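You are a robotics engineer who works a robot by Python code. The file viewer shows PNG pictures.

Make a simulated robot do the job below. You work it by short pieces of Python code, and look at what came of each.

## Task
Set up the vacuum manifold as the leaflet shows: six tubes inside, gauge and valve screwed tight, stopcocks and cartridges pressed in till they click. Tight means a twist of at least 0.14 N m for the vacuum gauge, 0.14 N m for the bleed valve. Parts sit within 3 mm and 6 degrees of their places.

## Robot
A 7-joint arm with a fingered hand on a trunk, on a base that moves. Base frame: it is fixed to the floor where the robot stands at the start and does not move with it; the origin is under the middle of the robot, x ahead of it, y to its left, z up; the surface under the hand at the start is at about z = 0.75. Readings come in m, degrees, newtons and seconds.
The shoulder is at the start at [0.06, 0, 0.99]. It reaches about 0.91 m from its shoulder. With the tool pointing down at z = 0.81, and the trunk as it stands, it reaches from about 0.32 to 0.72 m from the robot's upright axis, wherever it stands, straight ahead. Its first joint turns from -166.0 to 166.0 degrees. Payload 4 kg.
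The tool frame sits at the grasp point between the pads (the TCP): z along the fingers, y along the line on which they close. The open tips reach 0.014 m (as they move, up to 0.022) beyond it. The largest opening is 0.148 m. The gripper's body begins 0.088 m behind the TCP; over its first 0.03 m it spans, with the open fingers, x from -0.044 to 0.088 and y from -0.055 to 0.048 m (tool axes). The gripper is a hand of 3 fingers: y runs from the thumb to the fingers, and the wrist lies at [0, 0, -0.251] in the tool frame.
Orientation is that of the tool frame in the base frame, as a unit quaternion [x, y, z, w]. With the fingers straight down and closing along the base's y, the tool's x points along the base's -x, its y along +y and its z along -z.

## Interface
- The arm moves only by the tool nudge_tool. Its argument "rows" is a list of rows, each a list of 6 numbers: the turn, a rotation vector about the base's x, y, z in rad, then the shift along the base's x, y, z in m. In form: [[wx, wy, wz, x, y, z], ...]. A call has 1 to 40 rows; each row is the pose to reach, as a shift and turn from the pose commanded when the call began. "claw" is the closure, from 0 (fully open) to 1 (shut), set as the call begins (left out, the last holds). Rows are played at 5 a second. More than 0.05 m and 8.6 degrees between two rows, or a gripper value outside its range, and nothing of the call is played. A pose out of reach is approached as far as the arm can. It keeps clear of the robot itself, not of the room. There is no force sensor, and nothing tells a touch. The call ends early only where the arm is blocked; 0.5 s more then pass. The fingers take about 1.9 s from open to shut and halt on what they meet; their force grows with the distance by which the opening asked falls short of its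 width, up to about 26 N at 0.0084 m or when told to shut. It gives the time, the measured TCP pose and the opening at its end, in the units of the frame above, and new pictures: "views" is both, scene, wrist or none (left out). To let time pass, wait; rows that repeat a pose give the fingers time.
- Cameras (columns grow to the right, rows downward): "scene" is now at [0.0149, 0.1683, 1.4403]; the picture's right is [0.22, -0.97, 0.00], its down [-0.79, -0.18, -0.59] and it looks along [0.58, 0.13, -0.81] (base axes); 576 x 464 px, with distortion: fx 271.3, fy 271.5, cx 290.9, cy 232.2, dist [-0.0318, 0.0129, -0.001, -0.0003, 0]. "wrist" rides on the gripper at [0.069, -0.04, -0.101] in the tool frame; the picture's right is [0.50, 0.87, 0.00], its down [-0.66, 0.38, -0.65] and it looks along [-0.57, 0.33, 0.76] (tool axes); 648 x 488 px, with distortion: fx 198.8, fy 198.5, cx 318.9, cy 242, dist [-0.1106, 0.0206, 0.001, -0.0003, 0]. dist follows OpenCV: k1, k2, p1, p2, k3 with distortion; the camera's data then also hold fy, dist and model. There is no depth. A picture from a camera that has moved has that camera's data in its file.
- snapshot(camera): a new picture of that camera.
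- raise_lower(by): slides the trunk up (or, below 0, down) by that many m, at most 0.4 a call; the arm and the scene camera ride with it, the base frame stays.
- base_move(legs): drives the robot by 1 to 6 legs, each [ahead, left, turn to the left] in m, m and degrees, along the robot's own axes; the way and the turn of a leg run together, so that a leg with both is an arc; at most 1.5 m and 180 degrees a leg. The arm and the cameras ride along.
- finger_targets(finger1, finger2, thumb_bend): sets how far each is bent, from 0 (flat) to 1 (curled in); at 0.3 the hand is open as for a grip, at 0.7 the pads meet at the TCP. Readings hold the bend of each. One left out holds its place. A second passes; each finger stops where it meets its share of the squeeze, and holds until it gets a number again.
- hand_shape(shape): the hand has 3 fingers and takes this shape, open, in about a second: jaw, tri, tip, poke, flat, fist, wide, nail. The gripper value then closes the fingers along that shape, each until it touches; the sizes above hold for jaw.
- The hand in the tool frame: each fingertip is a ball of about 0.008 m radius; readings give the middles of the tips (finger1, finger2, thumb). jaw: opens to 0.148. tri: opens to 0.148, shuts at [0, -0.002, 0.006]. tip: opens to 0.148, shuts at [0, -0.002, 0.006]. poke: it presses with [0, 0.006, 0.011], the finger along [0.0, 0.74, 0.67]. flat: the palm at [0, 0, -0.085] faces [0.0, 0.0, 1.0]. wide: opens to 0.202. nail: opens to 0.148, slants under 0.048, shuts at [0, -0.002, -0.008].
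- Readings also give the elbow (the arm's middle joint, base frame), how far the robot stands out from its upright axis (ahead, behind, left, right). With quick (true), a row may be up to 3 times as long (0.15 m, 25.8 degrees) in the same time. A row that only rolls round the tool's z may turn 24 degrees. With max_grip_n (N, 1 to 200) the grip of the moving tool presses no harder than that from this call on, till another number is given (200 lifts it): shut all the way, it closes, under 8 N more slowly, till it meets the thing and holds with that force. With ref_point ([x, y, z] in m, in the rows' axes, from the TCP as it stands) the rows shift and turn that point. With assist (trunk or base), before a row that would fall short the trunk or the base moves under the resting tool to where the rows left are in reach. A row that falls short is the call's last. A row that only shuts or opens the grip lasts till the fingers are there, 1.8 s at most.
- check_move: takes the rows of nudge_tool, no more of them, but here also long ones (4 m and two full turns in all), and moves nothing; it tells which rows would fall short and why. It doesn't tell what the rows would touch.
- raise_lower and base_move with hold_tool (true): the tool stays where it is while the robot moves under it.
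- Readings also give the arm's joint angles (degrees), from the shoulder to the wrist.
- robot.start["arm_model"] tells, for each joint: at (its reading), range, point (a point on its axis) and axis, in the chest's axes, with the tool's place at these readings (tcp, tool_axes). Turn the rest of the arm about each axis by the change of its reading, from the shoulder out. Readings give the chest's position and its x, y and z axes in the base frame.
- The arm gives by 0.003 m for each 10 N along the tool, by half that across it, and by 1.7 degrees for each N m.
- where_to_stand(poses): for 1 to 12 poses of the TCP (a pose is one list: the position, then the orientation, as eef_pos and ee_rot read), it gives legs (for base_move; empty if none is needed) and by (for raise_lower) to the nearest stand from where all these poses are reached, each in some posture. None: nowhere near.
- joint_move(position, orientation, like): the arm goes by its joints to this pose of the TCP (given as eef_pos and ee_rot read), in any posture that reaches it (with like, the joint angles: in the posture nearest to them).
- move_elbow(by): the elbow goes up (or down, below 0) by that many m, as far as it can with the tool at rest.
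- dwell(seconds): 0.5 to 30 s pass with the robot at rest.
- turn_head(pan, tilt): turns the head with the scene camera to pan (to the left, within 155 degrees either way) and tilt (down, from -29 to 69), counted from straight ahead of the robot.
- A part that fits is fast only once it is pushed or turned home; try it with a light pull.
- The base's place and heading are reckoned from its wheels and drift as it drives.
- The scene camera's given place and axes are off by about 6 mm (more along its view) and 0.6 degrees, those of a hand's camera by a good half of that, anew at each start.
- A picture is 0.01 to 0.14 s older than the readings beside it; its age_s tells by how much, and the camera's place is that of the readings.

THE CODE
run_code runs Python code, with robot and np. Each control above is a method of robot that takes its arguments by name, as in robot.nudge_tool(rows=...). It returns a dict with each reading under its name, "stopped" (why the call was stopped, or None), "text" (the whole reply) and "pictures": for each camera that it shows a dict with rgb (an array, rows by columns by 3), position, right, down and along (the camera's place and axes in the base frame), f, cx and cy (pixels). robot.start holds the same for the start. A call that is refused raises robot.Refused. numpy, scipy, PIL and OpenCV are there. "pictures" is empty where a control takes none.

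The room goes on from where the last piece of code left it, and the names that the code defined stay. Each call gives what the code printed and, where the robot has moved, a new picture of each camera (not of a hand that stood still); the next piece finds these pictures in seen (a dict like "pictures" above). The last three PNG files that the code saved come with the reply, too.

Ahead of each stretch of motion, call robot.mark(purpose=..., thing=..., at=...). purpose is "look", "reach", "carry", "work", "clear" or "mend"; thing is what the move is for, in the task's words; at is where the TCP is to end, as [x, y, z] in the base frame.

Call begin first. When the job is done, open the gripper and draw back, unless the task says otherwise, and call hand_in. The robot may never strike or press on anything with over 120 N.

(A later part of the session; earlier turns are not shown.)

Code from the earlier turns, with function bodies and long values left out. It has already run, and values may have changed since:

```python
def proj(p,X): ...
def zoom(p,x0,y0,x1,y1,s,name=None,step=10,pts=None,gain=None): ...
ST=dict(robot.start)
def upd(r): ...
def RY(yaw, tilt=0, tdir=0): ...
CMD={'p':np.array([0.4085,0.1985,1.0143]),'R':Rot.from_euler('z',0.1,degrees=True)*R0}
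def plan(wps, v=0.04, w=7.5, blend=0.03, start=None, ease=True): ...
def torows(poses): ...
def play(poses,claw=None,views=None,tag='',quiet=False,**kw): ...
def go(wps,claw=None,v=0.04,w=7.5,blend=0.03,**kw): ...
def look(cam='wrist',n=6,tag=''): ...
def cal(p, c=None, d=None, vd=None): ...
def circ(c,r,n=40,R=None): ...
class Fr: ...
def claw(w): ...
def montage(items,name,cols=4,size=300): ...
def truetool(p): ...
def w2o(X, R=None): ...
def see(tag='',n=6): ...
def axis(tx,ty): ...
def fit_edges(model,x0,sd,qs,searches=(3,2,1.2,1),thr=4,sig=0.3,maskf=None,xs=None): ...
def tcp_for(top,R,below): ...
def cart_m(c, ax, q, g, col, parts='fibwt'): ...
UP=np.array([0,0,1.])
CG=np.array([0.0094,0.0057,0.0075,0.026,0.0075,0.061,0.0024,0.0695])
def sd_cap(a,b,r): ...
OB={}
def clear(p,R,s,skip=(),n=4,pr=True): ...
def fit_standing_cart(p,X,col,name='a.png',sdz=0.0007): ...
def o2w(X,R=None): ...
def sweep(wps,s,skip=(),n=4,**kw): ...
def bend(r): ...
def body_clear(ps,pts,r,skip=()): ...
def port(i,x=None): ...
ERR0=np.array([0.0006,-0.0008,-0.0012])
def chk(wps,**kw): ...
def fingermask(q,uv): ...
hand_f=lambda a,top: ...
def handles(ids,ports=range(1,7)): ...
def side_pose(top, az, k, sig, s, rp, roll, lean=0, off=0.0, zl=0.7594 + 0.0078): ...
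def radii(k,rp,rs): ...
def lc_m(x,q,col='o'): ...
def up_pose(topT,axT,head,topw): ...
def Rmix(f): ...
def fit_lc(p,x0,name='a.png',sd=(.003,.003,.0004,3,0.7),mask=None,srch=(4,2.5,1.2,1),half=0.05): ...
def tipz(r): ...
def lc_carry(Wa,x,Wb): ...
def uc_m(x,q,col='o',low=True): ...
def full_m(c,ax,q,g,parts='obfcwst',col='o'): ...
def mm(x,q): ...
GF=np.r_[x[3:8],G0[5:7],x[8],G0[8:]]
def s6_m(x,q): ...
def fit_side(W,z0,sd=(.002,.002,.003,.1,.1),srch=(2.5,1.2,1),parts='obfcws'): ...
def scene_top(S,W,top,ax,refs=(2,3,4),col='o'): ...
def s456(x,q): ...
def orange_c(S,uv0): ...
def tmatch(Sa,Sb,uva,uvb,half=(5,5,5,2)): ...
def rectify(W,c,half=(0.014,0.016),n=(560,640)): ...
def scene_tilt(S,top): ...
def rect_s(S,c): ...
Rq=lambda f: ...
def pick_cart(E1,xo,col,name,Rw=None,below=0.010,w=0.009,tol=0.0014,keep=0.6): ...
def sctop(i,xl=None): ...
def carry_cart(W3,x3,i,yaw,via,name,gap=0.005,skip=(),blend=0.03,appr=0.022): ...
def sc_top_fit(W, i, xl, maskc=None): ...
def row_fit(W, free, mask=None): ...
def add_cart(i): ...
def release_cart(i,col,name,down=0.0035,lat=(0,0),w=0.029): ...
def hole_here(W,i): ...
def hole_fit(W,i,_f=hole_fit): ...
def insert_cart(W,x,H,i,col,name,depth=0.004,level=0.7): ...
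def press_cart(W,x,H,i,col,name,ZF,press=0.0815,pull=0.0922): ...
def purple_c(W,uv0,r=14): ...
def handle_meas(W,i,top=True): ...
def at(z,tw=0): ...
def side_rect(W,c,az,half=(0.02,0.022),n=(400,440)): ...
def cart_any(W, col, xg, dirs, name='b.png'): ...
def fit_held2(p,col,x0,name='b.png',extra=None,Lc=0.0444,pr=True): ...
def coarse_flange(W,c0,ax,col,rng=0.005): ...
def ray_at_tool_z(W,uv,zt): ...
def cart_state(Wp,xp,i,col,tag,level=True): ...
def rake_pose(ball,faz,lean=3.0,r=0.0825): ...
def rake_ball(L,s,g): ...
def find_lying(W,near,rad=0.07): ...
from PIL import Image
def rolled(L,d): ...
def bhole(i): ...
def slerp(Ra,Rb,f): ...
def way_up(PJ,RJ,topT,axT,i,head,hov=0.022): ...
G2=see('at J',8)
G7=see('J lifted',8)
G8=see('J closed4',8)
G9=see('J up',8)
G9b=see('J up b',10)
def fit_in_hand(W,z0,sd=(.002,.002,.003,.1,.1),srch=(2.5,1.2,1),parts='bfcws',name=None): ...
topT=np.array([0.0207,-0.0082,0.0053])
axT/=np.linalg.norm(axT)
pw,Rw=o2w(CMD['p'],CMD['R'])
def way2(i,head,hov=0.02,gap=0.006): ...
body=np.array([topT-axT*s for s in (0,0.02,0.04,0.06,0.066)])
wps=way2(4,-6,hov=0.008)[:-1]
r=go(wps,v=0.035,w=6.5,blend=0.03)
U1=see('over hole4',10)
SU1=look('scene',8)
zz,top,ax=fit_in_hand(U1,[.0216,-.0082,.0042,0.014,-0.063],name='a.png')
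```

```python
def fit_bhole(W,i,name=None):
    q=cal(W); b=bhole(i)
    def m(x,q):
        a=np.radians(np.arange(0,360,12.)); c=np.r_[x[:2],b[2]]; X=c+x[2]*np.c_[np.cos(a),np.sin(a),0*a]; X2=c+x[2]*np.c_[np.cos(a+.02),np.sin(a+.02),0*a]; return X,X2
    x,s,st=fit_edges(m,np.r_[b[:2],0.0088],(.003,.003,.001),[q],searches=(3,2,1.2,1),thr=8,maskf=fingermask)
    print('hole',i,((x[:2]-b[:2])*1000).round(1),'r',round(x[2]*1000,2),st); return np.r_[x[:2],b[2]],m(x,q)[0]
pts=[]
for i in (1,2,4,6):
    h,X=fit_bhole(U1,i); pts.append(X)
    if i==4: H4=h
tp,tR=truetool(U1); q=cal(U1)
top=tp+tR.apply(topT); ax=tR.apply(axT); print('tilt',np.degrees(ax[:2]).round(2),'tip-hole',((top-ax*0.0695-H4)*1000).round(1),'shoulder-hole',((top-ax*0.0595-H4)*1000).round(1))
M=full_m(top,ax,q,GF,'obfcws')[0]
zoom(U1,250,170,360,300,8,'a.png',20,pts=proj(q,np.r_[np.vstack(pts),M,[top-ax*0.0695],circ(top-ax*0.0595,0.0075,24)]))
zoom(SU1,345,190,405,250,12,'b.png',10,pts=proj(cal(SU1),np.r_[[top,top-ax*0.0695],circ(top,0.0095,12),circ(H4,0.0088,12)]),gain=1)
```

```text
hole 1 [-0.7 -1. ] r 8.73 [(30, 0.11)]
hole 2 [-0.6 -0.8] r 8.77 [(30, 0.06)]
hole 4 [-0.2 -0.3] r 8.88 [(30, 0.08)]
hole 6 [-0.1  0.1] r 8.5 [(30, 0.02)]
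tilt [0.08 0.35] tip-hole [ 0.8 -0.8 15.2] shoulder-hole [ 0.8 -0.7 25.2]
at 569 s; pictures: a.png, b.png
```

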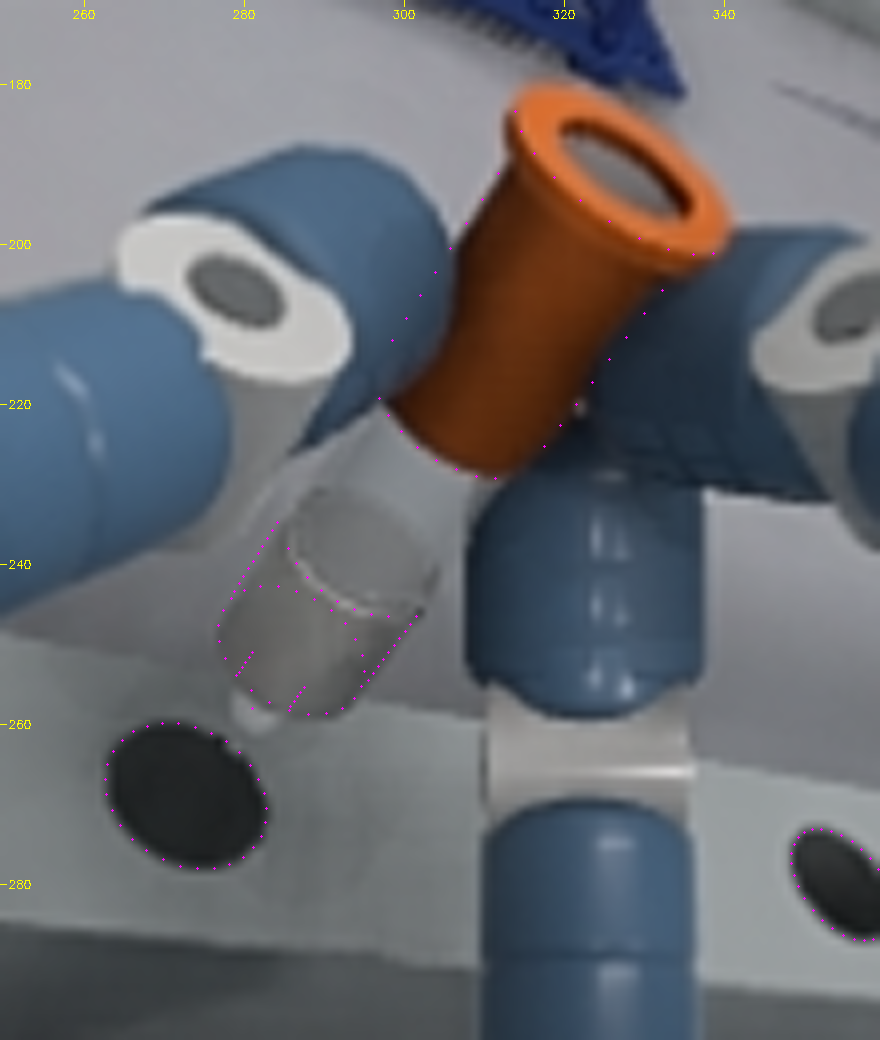

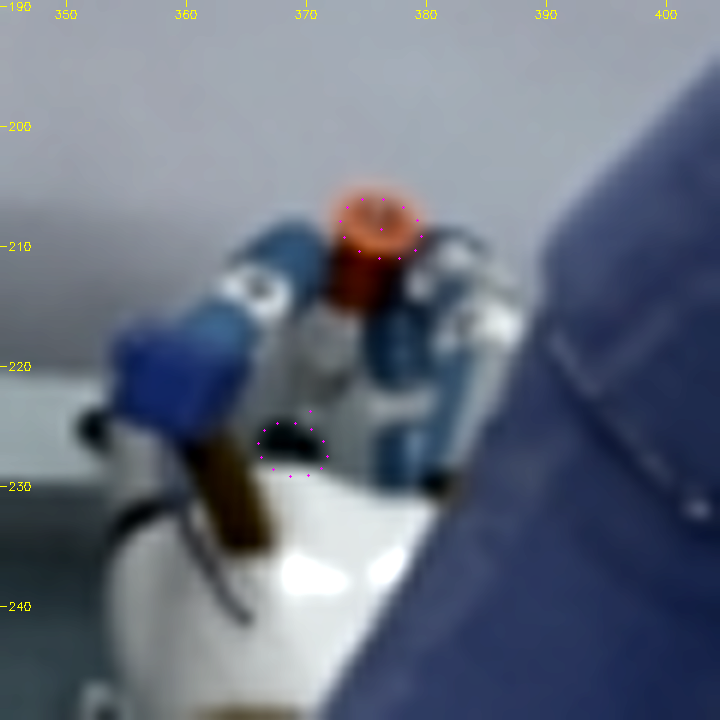

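```python
def fit_hand2(W,z0,sd,parts='bfcw'):
    return fit_in_hand(W,z0,sd=sd,parts=parts)[0]
for zt in (0.0066,0.0074,0.0082):
    print('--- top z in lying view',zt)
    a=fit_hand2(G8,[.020,-.0092,zt,0,-.031],(.003,.003,1e-5,.1,1e-4))
    for W_ in (G9b,U1):
        b=fit_hand2(W_,[a[0],-.0082,zt,0.01,-.04],(1e-5,.003,.003,.1,.1))
        print('      shoulder',((b[:3]-np.array([1,b[3],b[4]])/np.linalg.norm([1,b[3],b[4]])*0.0595)*1000).round(1))
Image.fromarray(np.hstack([zoom(W_,268,172,348,270,7,None,20,gain=1) for W_ in (G9b,U1)])).save('a.png')
```

```text
--- top z in lying view 0.0066
316 top [20.8 -9.8  6.6] [-0.01  -0.031] [(34, 0.11)] sd [0.1 0.2 0.  3.6 0.1] at grip [ 0.9 -9.6  7.2] tip [-48.6  -9.1   8.8]
318 top [20.9 -6.5  6.5] [ 0.046 -0.02 ] [(36, 0.14)] sd [0.  0.3 0.2 5.1 6.3] at grip [ 0.9 -7.4  6.9] tip [-48.6  -9.7   7.9]
      shoulder [-38.6  -9.2   7.7]
319 top [20.8 -7.3  7. ] [0.033 0.018] [(41, 0.26)] sd [0.  0.2 0.1 3.7 4.6] at grip [ 0.9 -7.9  6.6] tip [-48.6  -9.6   5.7]
      shoulder [-38.6  -9.2   5.9]
--- top z in lying view 0.0074
316 top [20.2 -9.5  7.4] [-0.009 -0.031] [(34, 0.12)] sd [0.1 0.2 0.  4.  0.1] at grip [ 0.3 -9.3  8. ] tip [-49.2  -8.9   9.6]
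318 top [20.2 -8.1  8.3] [0.014 0.01 ] [(37, 0.18)] sd [0.  0.2 0.2 3.8 5. ] at grip [ 0.3 -8.4  8.1] tip [-49.2  -9.1   7.6]
      shoulder [-39.2  -8.9   7.7]
319 top [20.2 -8.2  8.3] [0.012 0.034] [(40, 0.22)] sd [0.  0.2 0.2 3.9 5.2] at grip [ 0.3 -8.4  7.6] tip [-49.2  -9.    5.9]
      shoulder [-39.2  -8.9   6.3]
--- top z in lying view 0.0082
316 top [19.7 -9.3  8.2] [-0.008 -0.031] [(34, 0.13)] sd [0.1 0.2 0.  3.9 0.1] at grip [-0.3 -9.1  8.8] tip [-49.8  -8.7  10.4]
318 top [19.7 -7.9  9. ] [0.022 0.036] [(39, 0.18)] sd [0.  0.2 0.2 4.  6.3] at grip [-0.3 -8.3  8.3] tip [-49.8  -9.4   6.6]
      shoulder [-39.8  -9.2   6.9]
319 top [19.7 -7.8  8.1] [0.013 0.006] [(36, 0.1)] sd [0.  0.3 0.3 5.5 8.8] at grip [-0.3 -8.1  8. ] tip [-49.8  -8.7   7.7]
      shoulder [-39.8  -8.6   7.8]
at 569 s; pictures: a.png
```

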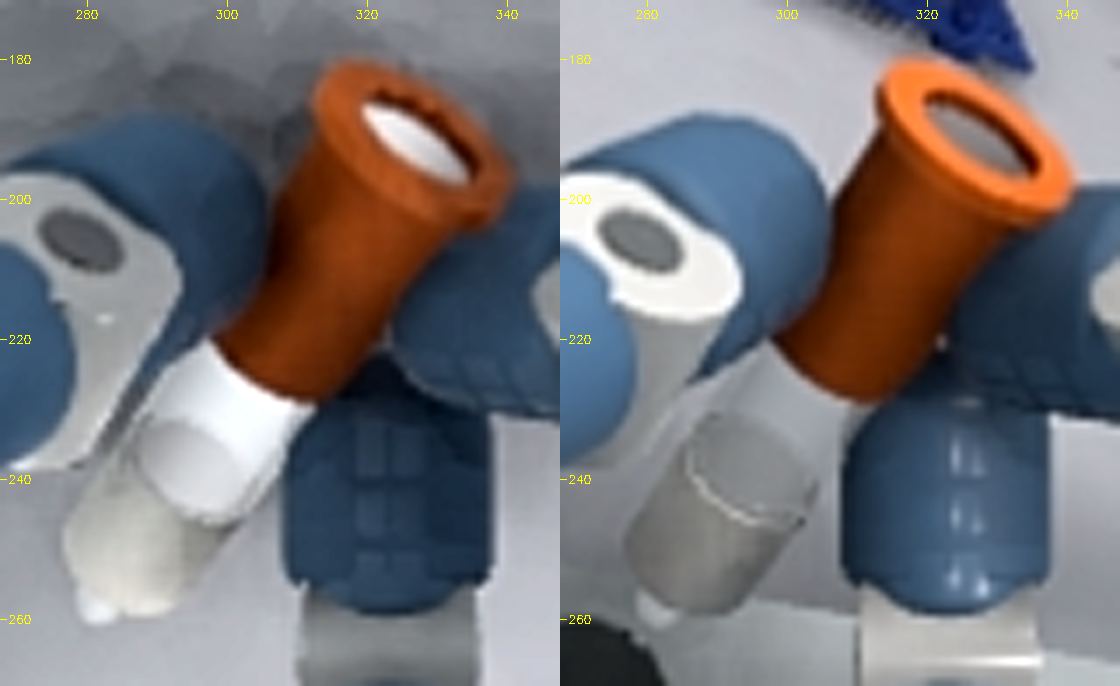

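```python
d=np.array([-0.0011,0.0002,-0.0222]); p0=CMD['p'].copy(); R=CMD['R']
rows=[(p0+np.r_[d[:2]*a,d[2]*b],R) for a,b in ((0.6,0.2),(1,0.5),(1,0.75),(1,0.92),(1,1))]
print(robot.check_move(rows=torows(rows))['text'][:80]); clear(*o2w(*rows[-1]),radii(2,0.009,0.021)); clear(*o2w(*rows[-1]),radii(2,0.022,0.034))
robot.mark(purpose='mend',thing='orange cartridge',at=rows[-1][0].round(3).tolist())
play(rows); print(ST['fingertips'])
def hole_state(tag):
    U=see(tag,10); hs=[fit_bhole(U,i) for i in (1,2,6)]; off=np.mean([h[0]-bhole(i) for h,i in zip(hs[1:],(2,6))],0); H=bhole(4)+off
    tp,tR=truetool(U); q=cal(U); top=tp+tR.apply(topT); ax=tR.apply(axT); print('tilt',np.degrees(ax[:2]).round(2),'shoulder-hole',((top-ax*0.0595-H)*1000).round(1))
    a=zoom(U,262,215,322,280,10,None,20,gain=1); b=zoom(U,262,215,322,280,10,None,20,gain=1,pts=proj(q,np.r_[circ(H,0.0088,30),circ(top-ax*0.0595,0.0075,24)]))
    Image.fromarray(np.hstack([a,b])).save('a.png'); return U,H
U2,H4b=hole_state('tip in hole')
```

```text
every row is in reach
fingertips at the last pose, as now bent (base frame): [[0
[(12.3, 'block', 'f2tip'), (23.7, 'ringB4', 'f2prox'), (24.0, 'ringA3', 'palm'), (24.8, 'ringA4', 'palm')]
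[(5.0, 'block', 'f2tip'), (18.0, 'ringB4', 'f2prox'), (22.0, 'ringB5', 'f2mid'), (23.6, 'tray', 'f2mid')]
t 570.8 cmd [ 0.5812 -0.1159  0.8365] err mm [-0.3 -1.5  0. ] deg [-0.35  0.28 -0.3 ] w 0.0113 J [-4.2, 51.8, 10.0, 141.6, -162.5, 101.7, -94.6] chest z 0.9898
[[0.0073, 0.0053, 0.006], [-0.0075, 0.005, 0.0063], [0.0001, -0.0209, 0.0063]]
view 321 pts 2 med 0.70 [-0.1 -0.8  0.4] [-0.01 -0.02  0.  ]
hole 1 [-1.1 -0.8] r 8.65 [(20, 0.15)]
hole 2 [-1.1 -0.5] r 8.75 [(30, 0.11)]
hole 6 [-0.1  0.2] r 8.62 [(30, 0.12)]
tilt [0.21 0.36] shoulder-hole [-0.1 -0.1  2.9]
at 571 s; pictures: scene, wrist, a.png
```

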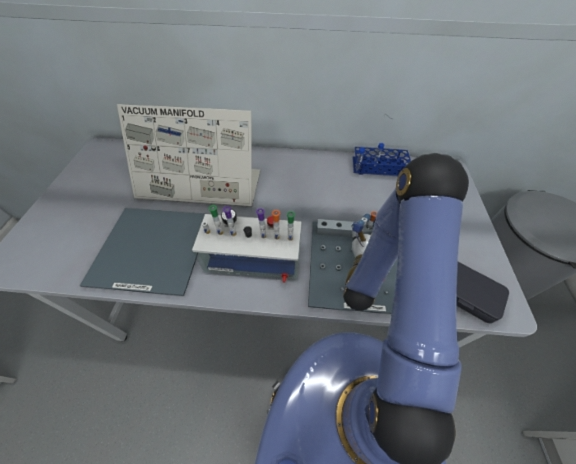

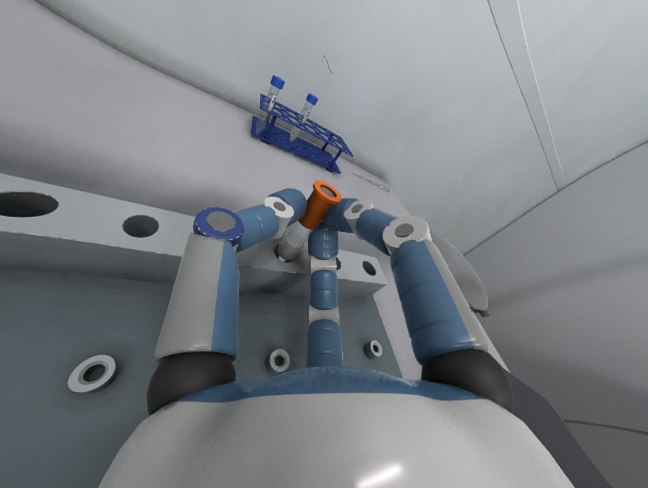

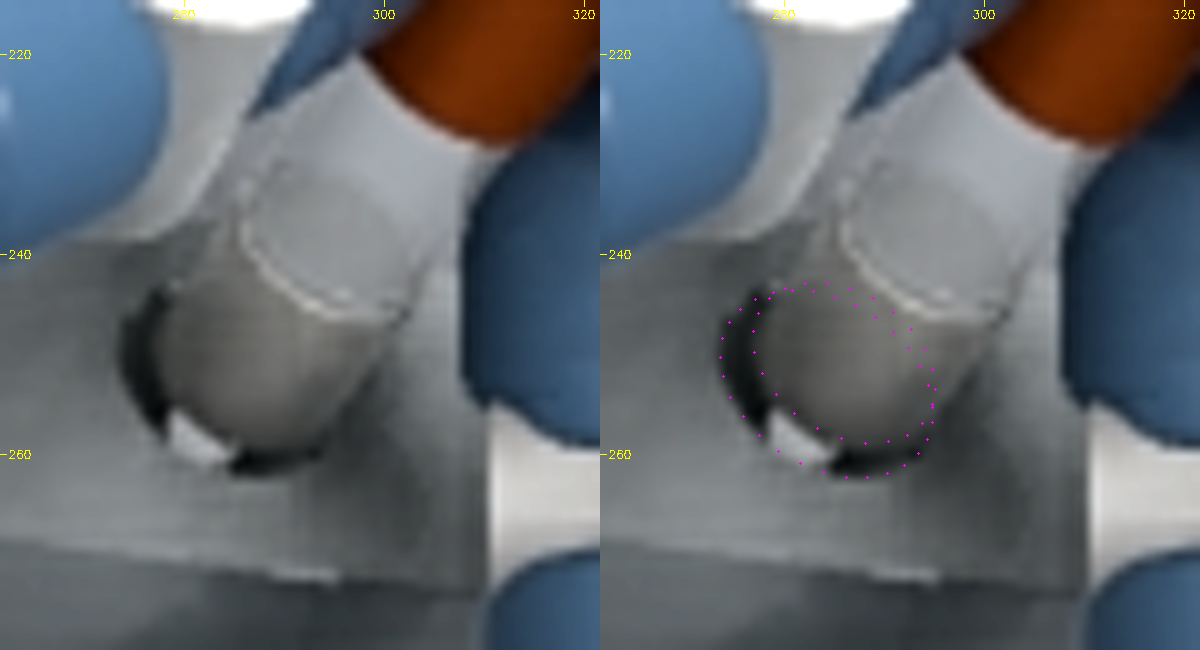

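```python
play([(CMD['p']+np.array([0,-0.0003,-0.002]),CMD['R'])]); print(ST['fingertips'])
clear(*o2w(CMD['p'],CMD['R']),[0.024,0.018,0.034])
robot.mark(purpose='clear',thing='orange cartridge',at=CMD['p'].round(3).tolist())
r=robot.finger_targets(finger1=bend(0.024),finger2=bend(0.018),thumb_bend=bend(0.034)); upd(r); print(r['fingertips'])
U3=see('dropped in hole',8); zoom(U3,240,160,380,300,6,'a.png',20,gain=1);
```

```text
t 571.5 cmd [ 0.5812 -0.1162  0.8345] err mm [ 1.5 -0.7 -0.7] deg [-0.36  0.2  -0.3 ] w 0.0113 J [-6.0, 52.0, 8.2, 141.4, -161.9, 101.4, -93.1] chest z 0.9897
[[0.0073, 0.0053, 0.006], [-0.0075, 0.005, 0.0063], [0.0001, -0.0209, 0.0063]]
[(5.6, 'block', 'f2tip'), (17.7, 'ringB4', 'f2prox'), (22.1, 'ringA3', 'palm'), (22.7, 'ringA4', 'palm')]
[[0.0131, 0.0079, 0.0053], [-0.014, 0.009, 0.0064], [-0.0006, -0.0341, 0.0056]]
view 322 pts 2 med 0.61 [ 0.4 -1.1  0.9] [-0.04 -0.01 -0.01]
at 573 s; pictures: scene, wrist, a.png
```

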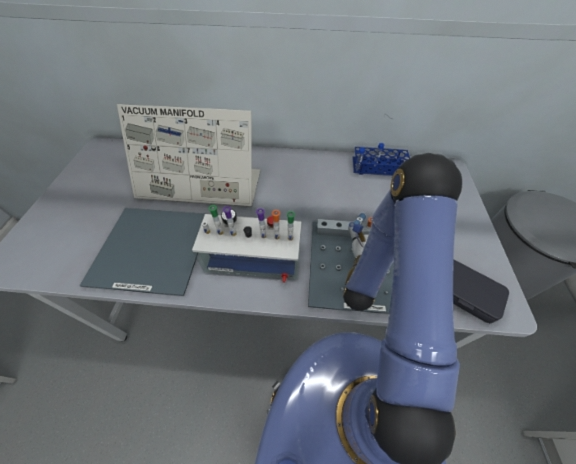

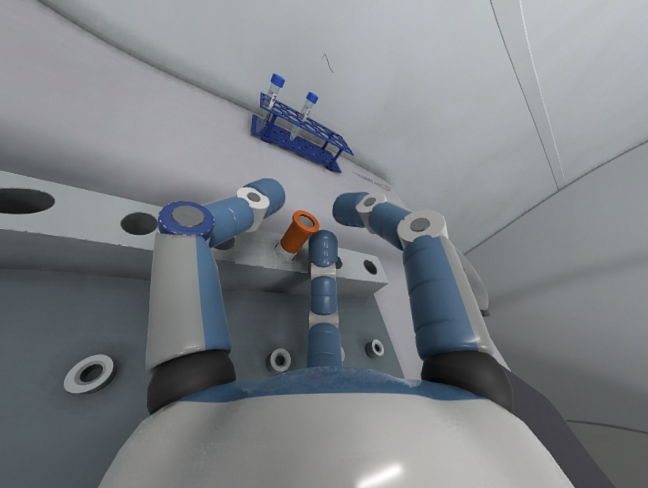

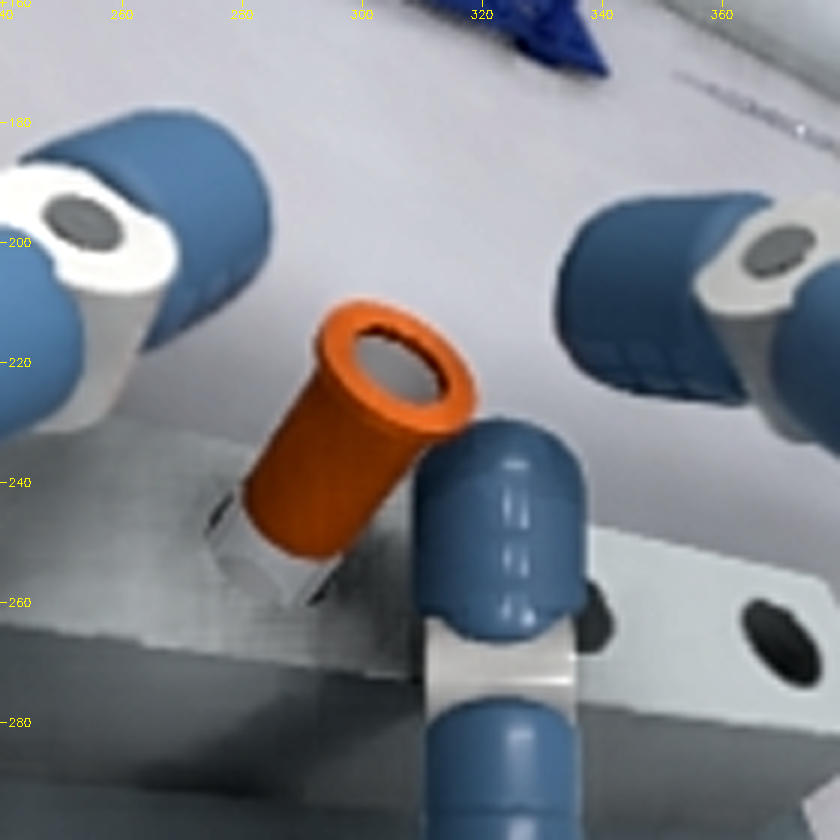

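```python
q=cal(U3)
x,s,st=fit_edges(lambda x,q:cart_m(x[:3],axis(x[3],x[4]),q,CG,'o','fib'),np.r_[H4b[:2],0.830,0,0],[.002,.002,.004,2,2],[q],searches=(5,3,2,1.2,1),thr=5,maskf=fingermask)
print(x.round(4),s.round(4),st)
x,s,st=fit_edges(lambda x,q:cart_m(x[:3],axis(x[3],x[4]),q,CG,'o','fib'),np.r_[H4b[:2],0.8289,0,0],[.003,.003,.0005,4,4],[q],searches=(5,3,2,1.2,1),thr=5,maskf=fingermask)
print(x.round(4),s.round(4),st); XO=x.copy()
zoom(U3,260,195,340,275,9,'a.png',20,pts=proj(q,cart_m(x[:3],axis(x[3],x[4]),q,CG,'o','fib')[0]))
OB['orange2']=sd_cap(np.r_[XO[:2],0.79],XO[:3]-UP*0.005,0.0095) if True else None
pw,Rw=o2w(CMD['p'],CMD['R'])
pb=pw+Rw.apply([0,0.003,-0.022])+UP*0.01
for yaw in (30,45,60,75):
    Rg=RY(yaw); Ph=tcp_for(XO[:3],Rg,0.0125)+UP*0.037
    wps=[w2o(np.r_[pb[:2]-[0.005,0],0.885],slerp(Rw,Rg,0.15)),w2o(np.r_[Ph[:2]-[0.005,0.01],0.905],slerp(Rw,Rg,0.6)),w2o(Ph+UP*0.015,Rg),(w2o(Ph)-ERR0,w2o(Ph,Rg)[1])]
    print(yaw,np.degrees((Rg*Rw.inv()).magnitude()).round(0)); sweep(wps,0.0225,start=w2o(pb,Rw),n=5); print(chk([w2o(pb,Rw)]+wps)[:300])
```

```text
[ 0.591  -0.1074  0.8287 -0.152   0.1317] [3.000e-04 2.000e-04 3.000e-04 3.688e-01 2.918e-01] [(46, 0.03)]
[ 0.591  -0.1074  0.8287 -0.1496  0.0995] [3.000e-04 1.000e-04 2.000e-04 3.658e-01 2.968e-01] [(46, 0.02)]
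30 155.0
[(15.9, 'orange2', 'f2tip', 0.0), (28.1, 'block', 'f2tip', 0.0), (28.4, 'ringB4', 'f2mid', 0.0), (33.3, 'f6', 'wrist', 0.38), (35.0, 'ringB5', 'f2mid', 0.0)]
every row is in reach
fingertips at the last pose, as now bent (base frame): [[0.574, -0.109, 0.853], [0.597, -0.095, 0.853], [0.606, -0.14, 0.852]]
45 144.0
[(16.0, 'orange2', 'f2tip', 0.0), (28.3, 'block', 'f2tip', 0.0), (28.8, 'ringB4', 'f2mid', 0.0), (35.3, 'ringB5', 'f2mid', 0.0), (36.0, 'tray', 'f2mid', 0.0)]
every row is in reach
fingertips at the last pose, as now bent (base frame): [[0.574, -0.113, 0.853], [0.593, -0.094, 0.853], [0.614, -0.134, 0.852]]
60 134.0
[(16.1, 'orange2', 'f2tip', 0.0), (28.6, 'block', 'f2tip', 0.0), (29.3, 'ringB4', 'f2mid', 0.0), (35.7, 'ringB5', 'f2mid', 0.0), (36.4, 'tray', 'f2mid', 0.0)]
every row is in reach
fingertips at the last pose, as now bent (base frame): [[0.575, -0.116, 0.853], [0.589, -0.093, 0.853], [0.619, -0.127, 0.852]]
75 124.0
[(16.2, 'orange2', 'f2tip', 0.0), (29.0, 'block', 'f2tip', 0.0), (29.8, 'ringB4', 'f2mid', 0.0), (36.1, 'ringB5', 'f2mid', 0.0), (36.9, 'tray', 'f2mid', 0.0)]
would fall short: row 3 (row 3: joint 4 at its end (1 is at the shoulder); short by 0.008 m and 3.0 degrees; another posture of the arm reaches the last pose; with assist the robot looks for a place from which the rows are in reach)
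fingertips at the last pose, as now bent (base frame): [[0.578, -0.
at 573 s; pictures: scene, wrist, a.png
```

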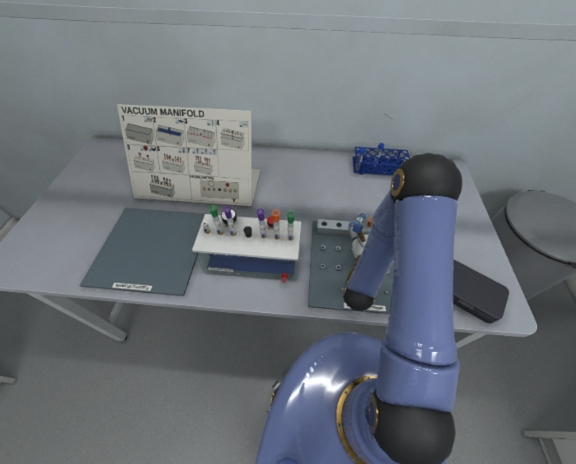

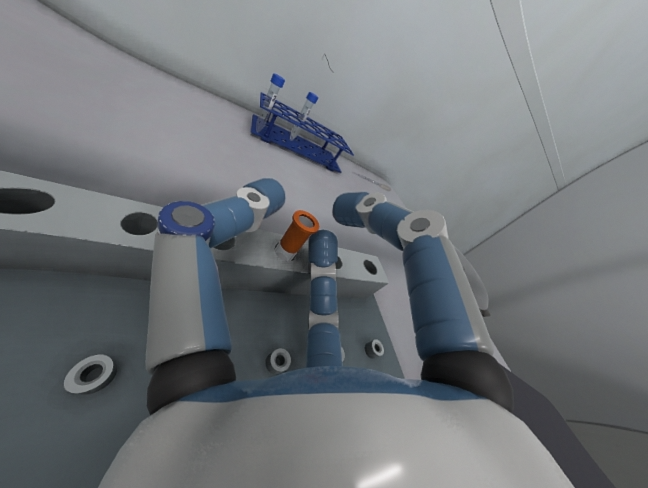

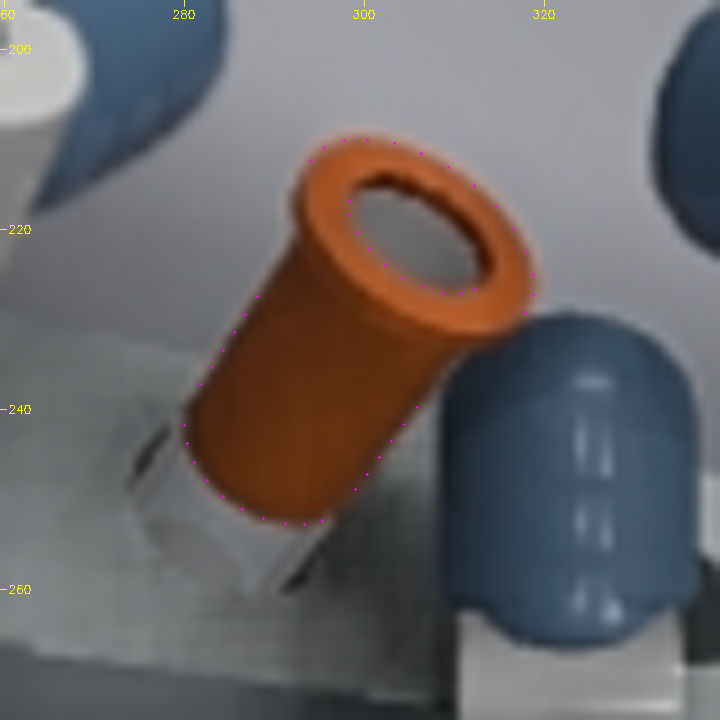

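```python
pw,Rw=o2w(CMD['p'],CMD['R'])
pb=pw+Rw.apply([0,0.0035,-0.015])+UP*0.012
Rg=RY(50); Ph=tcp_for(XO[:3],Rg,0.0125)+UP*0.037
w1=[w2o(pw+Rw.apply([0,0.003,-0.008])+UP*0.003,Rw),w2o(pb,Rw),w2o(np.r_[pb[:2],0.868],slerp(Rw,Rg,0.06))]
w2=[w2o(np.r_[pb[:2]+[0.003,0],0.89],slerp(Rw,Rg,0.2)),w2o(np.r_[Ph[:2]-[0.003,0.01],0.9],slerp(Rw,Rg,0.6)),w2o(Ph+UP*0.015,slerp(Rw,Rg,0.97)),(w2o(Ph)-ERR0,w2o(Ph,Rg)[1])]
sweep(w1,[0.016,0.017,0.034],blend=0.006); sweep(w2,0.0225,start=w1[-1],n=5); t=chk(w1+w2,blend=0.006); print(t[:300])
if t.startswith('every'):
    robot.mark(purpose='clear',thing='orange cartridge',at=w1[-1][0].round(3).tolist())
    r=go(w1,v=0.015,blend=0.006)
    if not r['stopped']:
        robot.mark(purpose='reach',thing='orange cartridge',at=w2[-1][0].round(3).tolist())
        r=go(w2,claw=claw(0.029),max_grip_n=200); print(r['fingertips'],r['elbow'])
        E1=see('hover cart',8); xo=fit_standing_cart(E1,XO[:3],'o')
```

```text
[(1.6, 'orange2', 'f2tip', 0.0), (10.9, 'block', 'f2tip', 0.0), (19.9, 'ringB4', 'f2mid', 0.0), (24.1, 'ringA3', 'palm', 0.0)]
[(19.1, 'orange2', 'thtip', 0.99), (41.7, 'block', 'f2tip', 0.0), (48.2, 'ringB4', 'f2mid', 0.0), (53.5, 'f6', 'wrist', 0.34), (55.5, 'c6', 'wrist', 0.34)]
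every row is in reach
fingertips at the last pose, as now bent (base frame): [[0.574, -0.114, 0.853], [0.592, -0.093, 0.853], [0.616, -0.132, 0.852]]
t 574.1 cmd [ 0.5659 -0.1181  0.868 ] err mm [ 0.6 -0.7 -1. ] deg [-0.22  0.16 -0.48] w 0.038 J [-12.2, 41.3, 7.9, 145.9, -149.7, 92.6, -86.6] chest z 0.9897
t 578.4 cmd [ 0.5884 -0.1083  0.8597] err mm [ 1.5 -1.2 -1.5] deg [0.32 0.4  0.18] w 0.0289 J [17.4, 35.4, 31.6, 91.1, -20.1, 59.5, -120.1] chest z 0.9897
[[0.0199, 0.0112, 0.0064], [-0.0188, 0.0113, 0.006], [0.0003, -0.0233, 0.0057]] [0.3065, -0.1979, 1.2437]
view 323 pts 7 med 0.22 [-1.2 -1.5 -0.1] [-0.03  0.07  0.  ]
cart [ 0.5911 -0.1065  0.8282] [(59, 0.11)] in tool [-0.6 -0.6 30.2] err [ 0.  -0.3 -1.3]
at 578 s; pictures: scene, wrist, a.png
```

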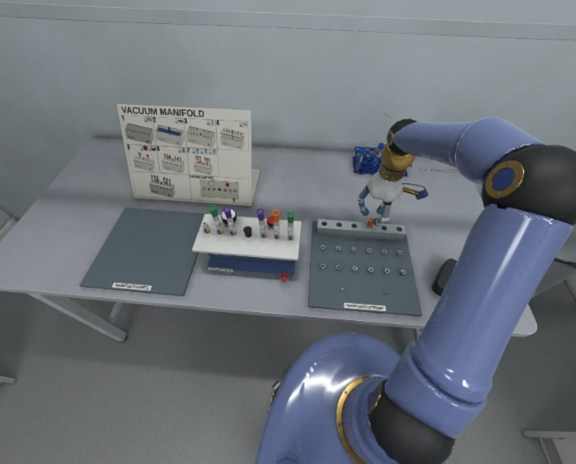

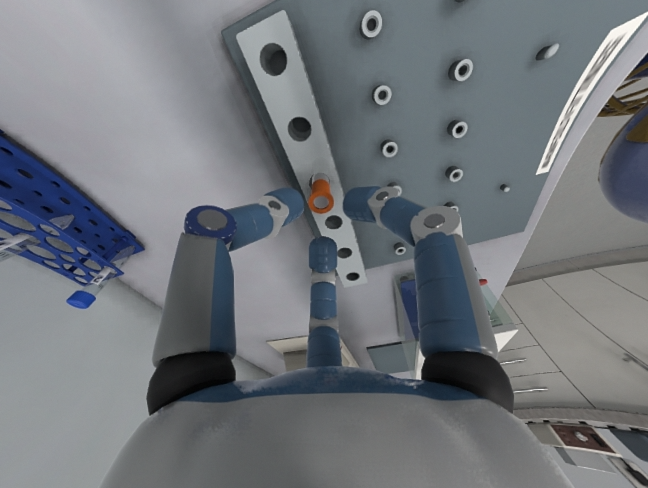

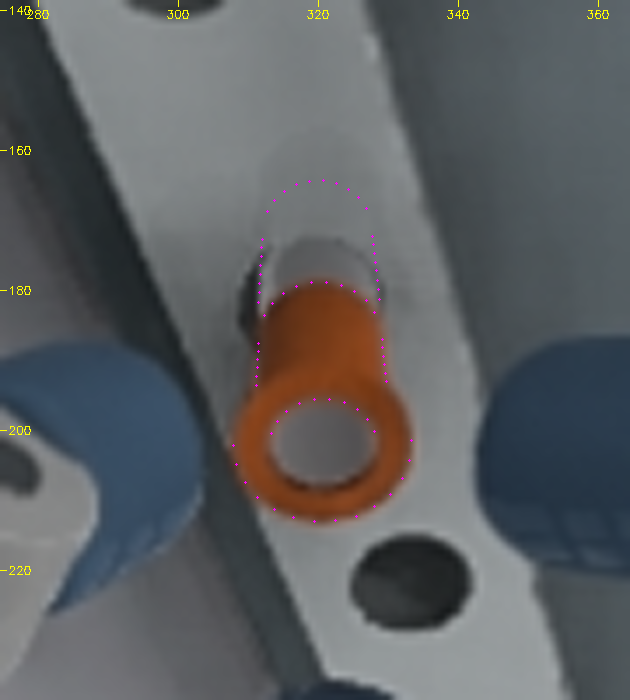

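```python
E3,e3=pick_cart(E1,xo,'o','orange cartridge',Rw=RY(50),below=0.0125,keep=0.7)
if E3 is not None:
    tp,tR=truetool(E3); c=coarse_flange(E3,tp+tR.apply([0.0004,0.0002,-0.0072]),UP,'o',0.003)
    e3b,tipb=fit_held2(E3,'o',np.r_[c,0,0],name='c.png',Lc=0.0431)
```

```text
t 579.7 cmd [ 0.5895 -0.1078  0.8219] err mm [-0.2 -0.9 -1. ] deg [0.27 0.69 0.23] w 0.0289 J [16.1, 38.6, 29.9, 93.0, -22.5, 54.8, -118.4] chest z 0.9897
view 324 pts 6 med 0.30 [ 0.3 -0.3  0.3] [-0.02 -0.02 -0.08]
cart [ 0.5908 -0.1067  0.8286] [(56, 0.12)] in tool [-0.3  0.9 -8.1] err [-0.3 -1.4 -1.4]
miss [-0.8  0.6 -0.9]
t 581.2 cmd [ 0.5895 -0.1078  0.8219] err mm [-0.  -1.  -1.3] deg [0.27 0.69 0.23] w 0.0136 J [16.2, 38.6, 29.9, 93.0, -22.5, 54.7, -118.4] chest z 0.9897
[[0.011, 0.0049, 0.004], [-0.011, 0.007, 0.0053], [0.0, -0.0107, 0.0051]] (array([-0.00044465,  0.00129174]), np.float64(0.01199998272226789)) 0.0136
view 325 pts 6 med 0.23 [ 0.3 -0.5  0.4] [-0.02 -0.02 -0.08]
held [ 0.5912 -0.1063  0.8299  0.7202  2.4256] [(43, 0.25)] top in tool [-0.9  1.2 -9.6] tip in tool [ 1.6 -0.2 59.9] err [-0.1 -1.6 -1.6]
tip vs where it stood [-0.5 -2.5  1.3]
held2 [ 0.5911 -0.1063  0.8295  0.1778 -0.2005] [(41, 0.2)] top in tool [-1.   1.2 -9.2] tip in tool [-1.2  1.3 60.3]
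at 581 s; pictures: scene, wrist, a.png, b.png, c.png
```

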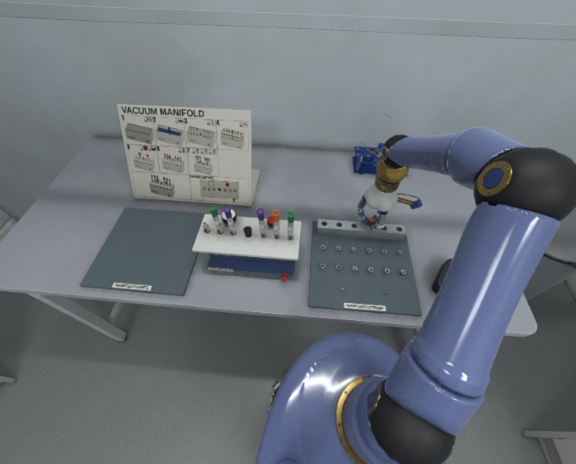

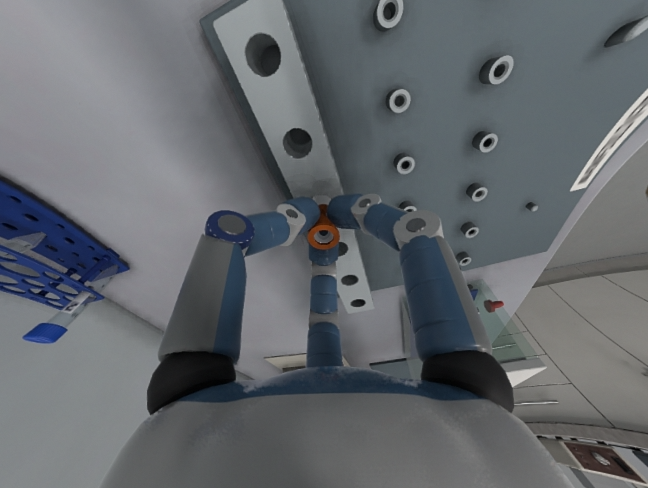

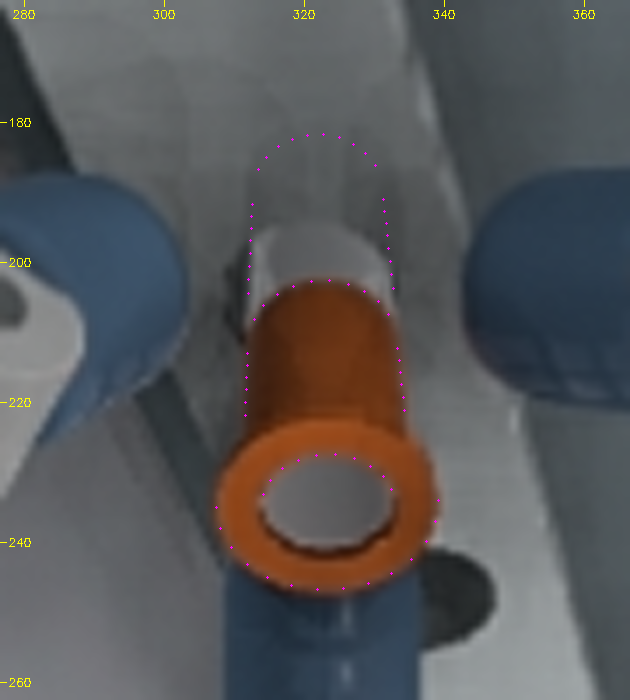

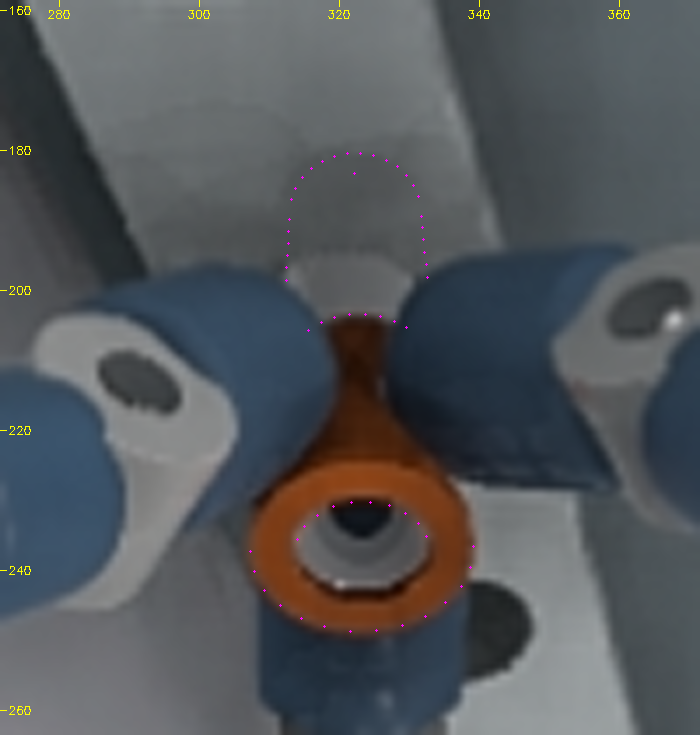

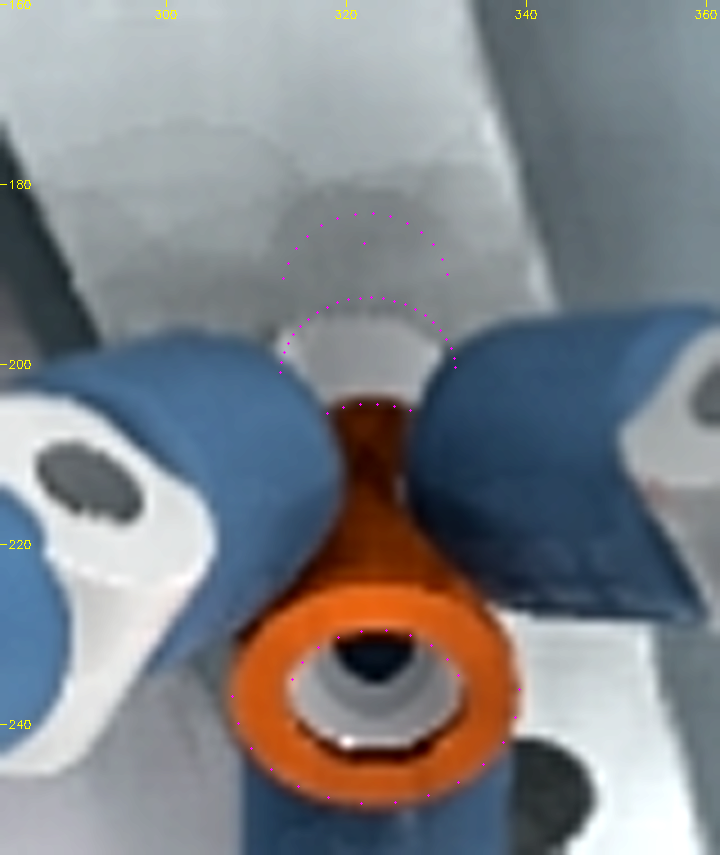

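```python
OB.pop('orange2',None)
print(port(1),port(2),sctop(1))
for k in ('gauge','valve','knob'):
    g=np.array([[x,y,z] for x in np.arange(0.38,0.52,0.004) for y in np.arange(0.08,0.36,0.004) for z in np.arange(0.88,1.0,0.002)]); m=OB[k](g)<0; print(k,g[m].min(0).round(3),g[m].max(0).round(3))
e3=np.r_[e3b[:3],0.3,0.6]
p0=CMD['p'].copy(); P1=w2o(sctop(1))
via=[(p0+UP*0.045,0.0,0.015),(p0+np.array([-0.015,0.04,0.12]),0.1),(w2o(np.array([0.51,0.10,1.035])),0.5),(w2o(np.array([0.43,0.29,1.045])),0.95),(np.r_[P1[:2]+[0.0,0.002],1.02],1.0)]
wps=carry_cart(E3,e3,1,-51.6,via,'orange cartridge',blend=0.02)
```

```text
[0.40775323 0.32332864 0.88269413] [0.41286496 0.28850178 0.88269413] [0.40775323 0.32332864 0.90889413]
gauge [0.436 0.26  0.88 ] [0.472 0.296 0.904]
valve [0.46  0.152 0.88 ] [0.48  0.172 0.896]
knob [0.416 0.204 0.88 ] [0.432 0.224 0.896]
[(12.0, 'f2', 'f2tip', 0.99), (14.0, 'c2', 'f2tip', 0.99), (28.2, 'block', 'f2tip', 0.0), (43.8, 'f3', 'f2tip', 0.99)]
body [(5, 'f2'), (5, 'f2')]
every row is in reach
fingertips at the last pose, as now be [0.4058 0.3233 0.9754] 22
at 581 s; pictures: scene, wrist
```

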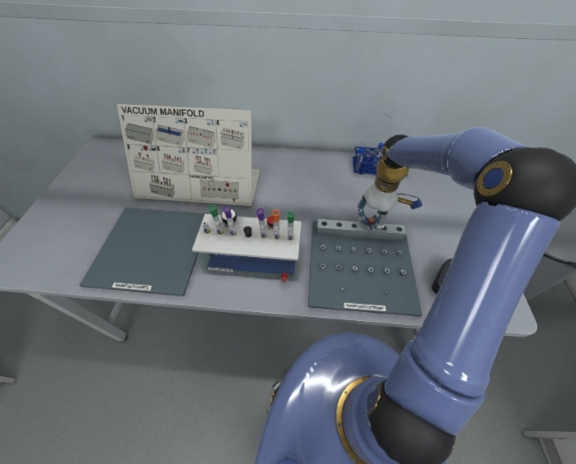

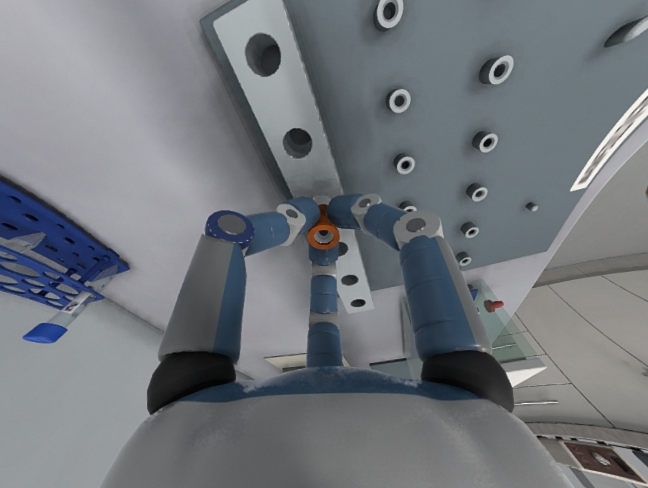

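```python
via=[(p0+UP*0.048,0.0,0.015),(p0+np.array([-0.015,0.04,0.11]),0.1),(w2o(np.array([0.515,0.11,1.005])),0.5),(w2o(np.array([0.468,0.30,1.012])),0.93),(np.r_[P1[:2]+[0.012,0.008],1.008],1.0)]
wps=carry_cart(E3,e3,1,-51.6,via,'orange cartridge',blend=0.015)
tp,tR=truetool(E3); body=np.array([tR.inv().apply(e3[:3]-UP*s-tp) for s in(0,0.02,0.04,0.06)])
bc=sorted(body_clear(plan(wps,v=0.008,w=2,blend=0.015,ease=False)[6:-3],body,0.0095,skip=('table','tray','port1')))[0]; print(bc)
if wps and bc[0]>=10:
    robot.mark(purpose='carry',thing='orange cartridge',at=wps[-1][0].round(3).tolist())
    r=go(wps,blend=0.015,v=0.035); print(r['fingertips'])
    E4,e4,e4c,H=cart_state(E3,e3,1,'o','over stopcock 1')
```

```text
[(12.0, 'f2', 'f2tip', 0.99), (14.0, 'c2', 'f2tip', 0.99), (28.2, 'block', 'f2tip', 0.0), (42.9, 'f3', 'thtip', 0.8)]
body [(20, 'f2'), (21, 'f2')]
every row is in reach
fingertips at the last pose, as now be [0.4058 0.3233 0.9754] 22
(20, 'f2')
t 586.1 cmd [0.4058 0.3233 0.9754] err mm [ 1.6 -0.6 -1.9] deg [ 0.09 -0.17  0.21] w 0.0139 J [-47.5, 41.2, 18.9, 55.8, -12.8, 85.0, 24.9] chest z 0.9897
[[0.0109, 0.007, 0.0038], [-0.011, 0.007, 0.0053], [0.0004, -0.0108, 0.0037]]
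view 326 pts 14 med 0.12 [ 0.4 -0.4  0.1] [-0.02 -0.03 -0.06]
lid [ 0.2 -0.   0.4] [ 0.04  0.02 -0.3 ] [(53, 0.13)]
hole local [ 1.2 -0.1] [(23, 0.12)]
hole by lid [0.8 0.1 0.5]
held2 [0.4106 0.3237 0.9835 1.7509 0.6482] [(50, 0.11)] top in tool [-1.   1.8 -9.9] tip in tool [ 0.4 -0.2 59.6]
tip off hole: fit [-0.3 -0.4  5. ] carried [ 1.  -0.3  4.2] top above mouth [  1.9   0.4 100.6] [[0.0109, 0.007, 0.0038], [-0.011, 0.007, 0.0053], [0.0004, -0.0108, 0.0037]]
at 586 s; pictures: scene, wrist, b.png
```

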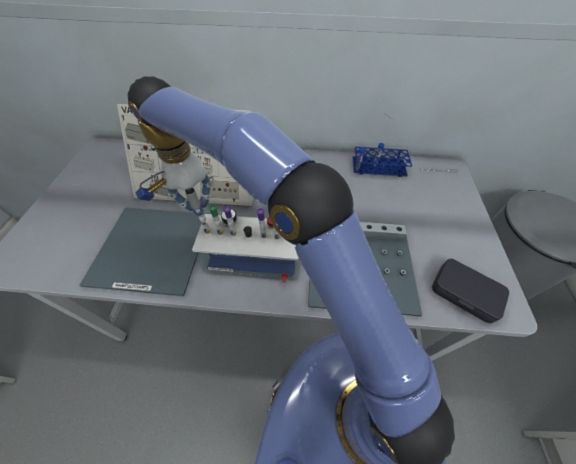

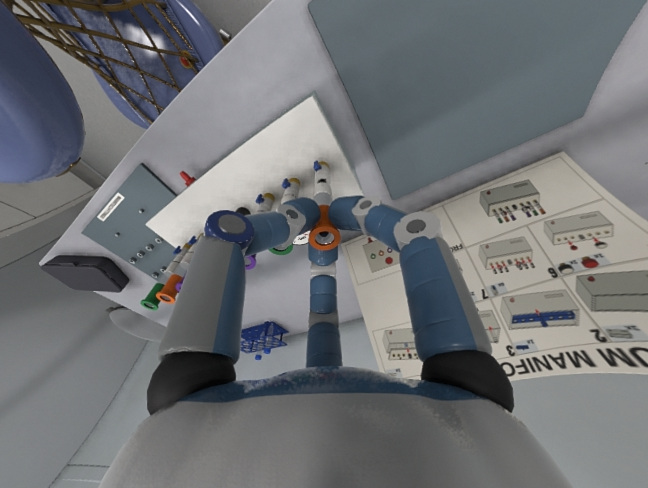

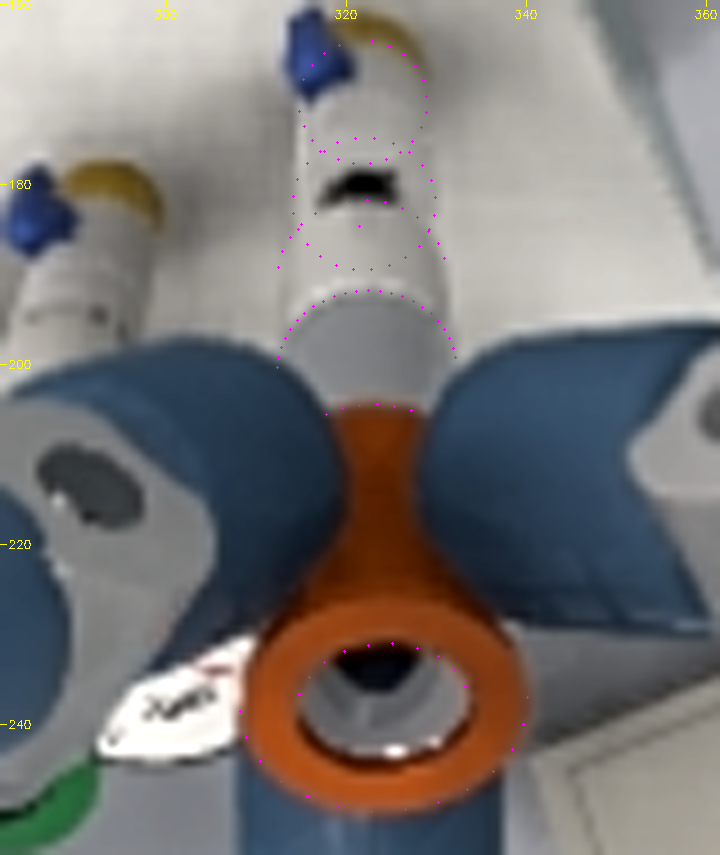

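```python
ZF=E4['cmd'][0][2]-(e4[2]-port(1)[2]); print(ZF)
E5,e5,H5=insert_cart(E4,e4,H,1,'o','orange cartridge',depth=0.003,level=0.9)
```

```text
0.8746298980231525
[-1.03585913 -0.22305577 -3.09292583]
t 587.2 cmd [0.4047 0.3231 0.9673] err mm [ 0.8 -0.8 -0.5] deg [ 0.29 -0.38  0.22] w 0.0138 J [-47.6, 39.3, 18.6, 60.4, -13.5, 80.9, 25.9] chest z 0.9898
view 327 pts 14 med 0.14 [ 0.8 -0.8  0.6] [-0.01 -0.04 -0.08]
lid [-0.   0.3  0.8] [ 0.07 -0.05 -0.27] [(51, 0.15)]
hole local [1.2 0. ] [(14, 0.1)]
hole by lid [0.5 0.3 1. ]
held2 [ 0.4074  0.3236  0.9772 -0.9938  0.1982] [(50, 0.12)] top in tool [ -0.8   1.3 -10.4] tip in tool [-0.4 -0.  59.1]
tip off hole: fit [-0.  -0.2 -1.5] carried [-0.6  0.3 -2. ] top above mouth [-1.3  0.  94.2] [[0.0099, 0.0057, 0.0034], [-0.0124, 0.0071, 0.0043], [-0.0005, -0.0117, 0.0047]]
at 587 s; pictures: scene, wrist, b.png
```

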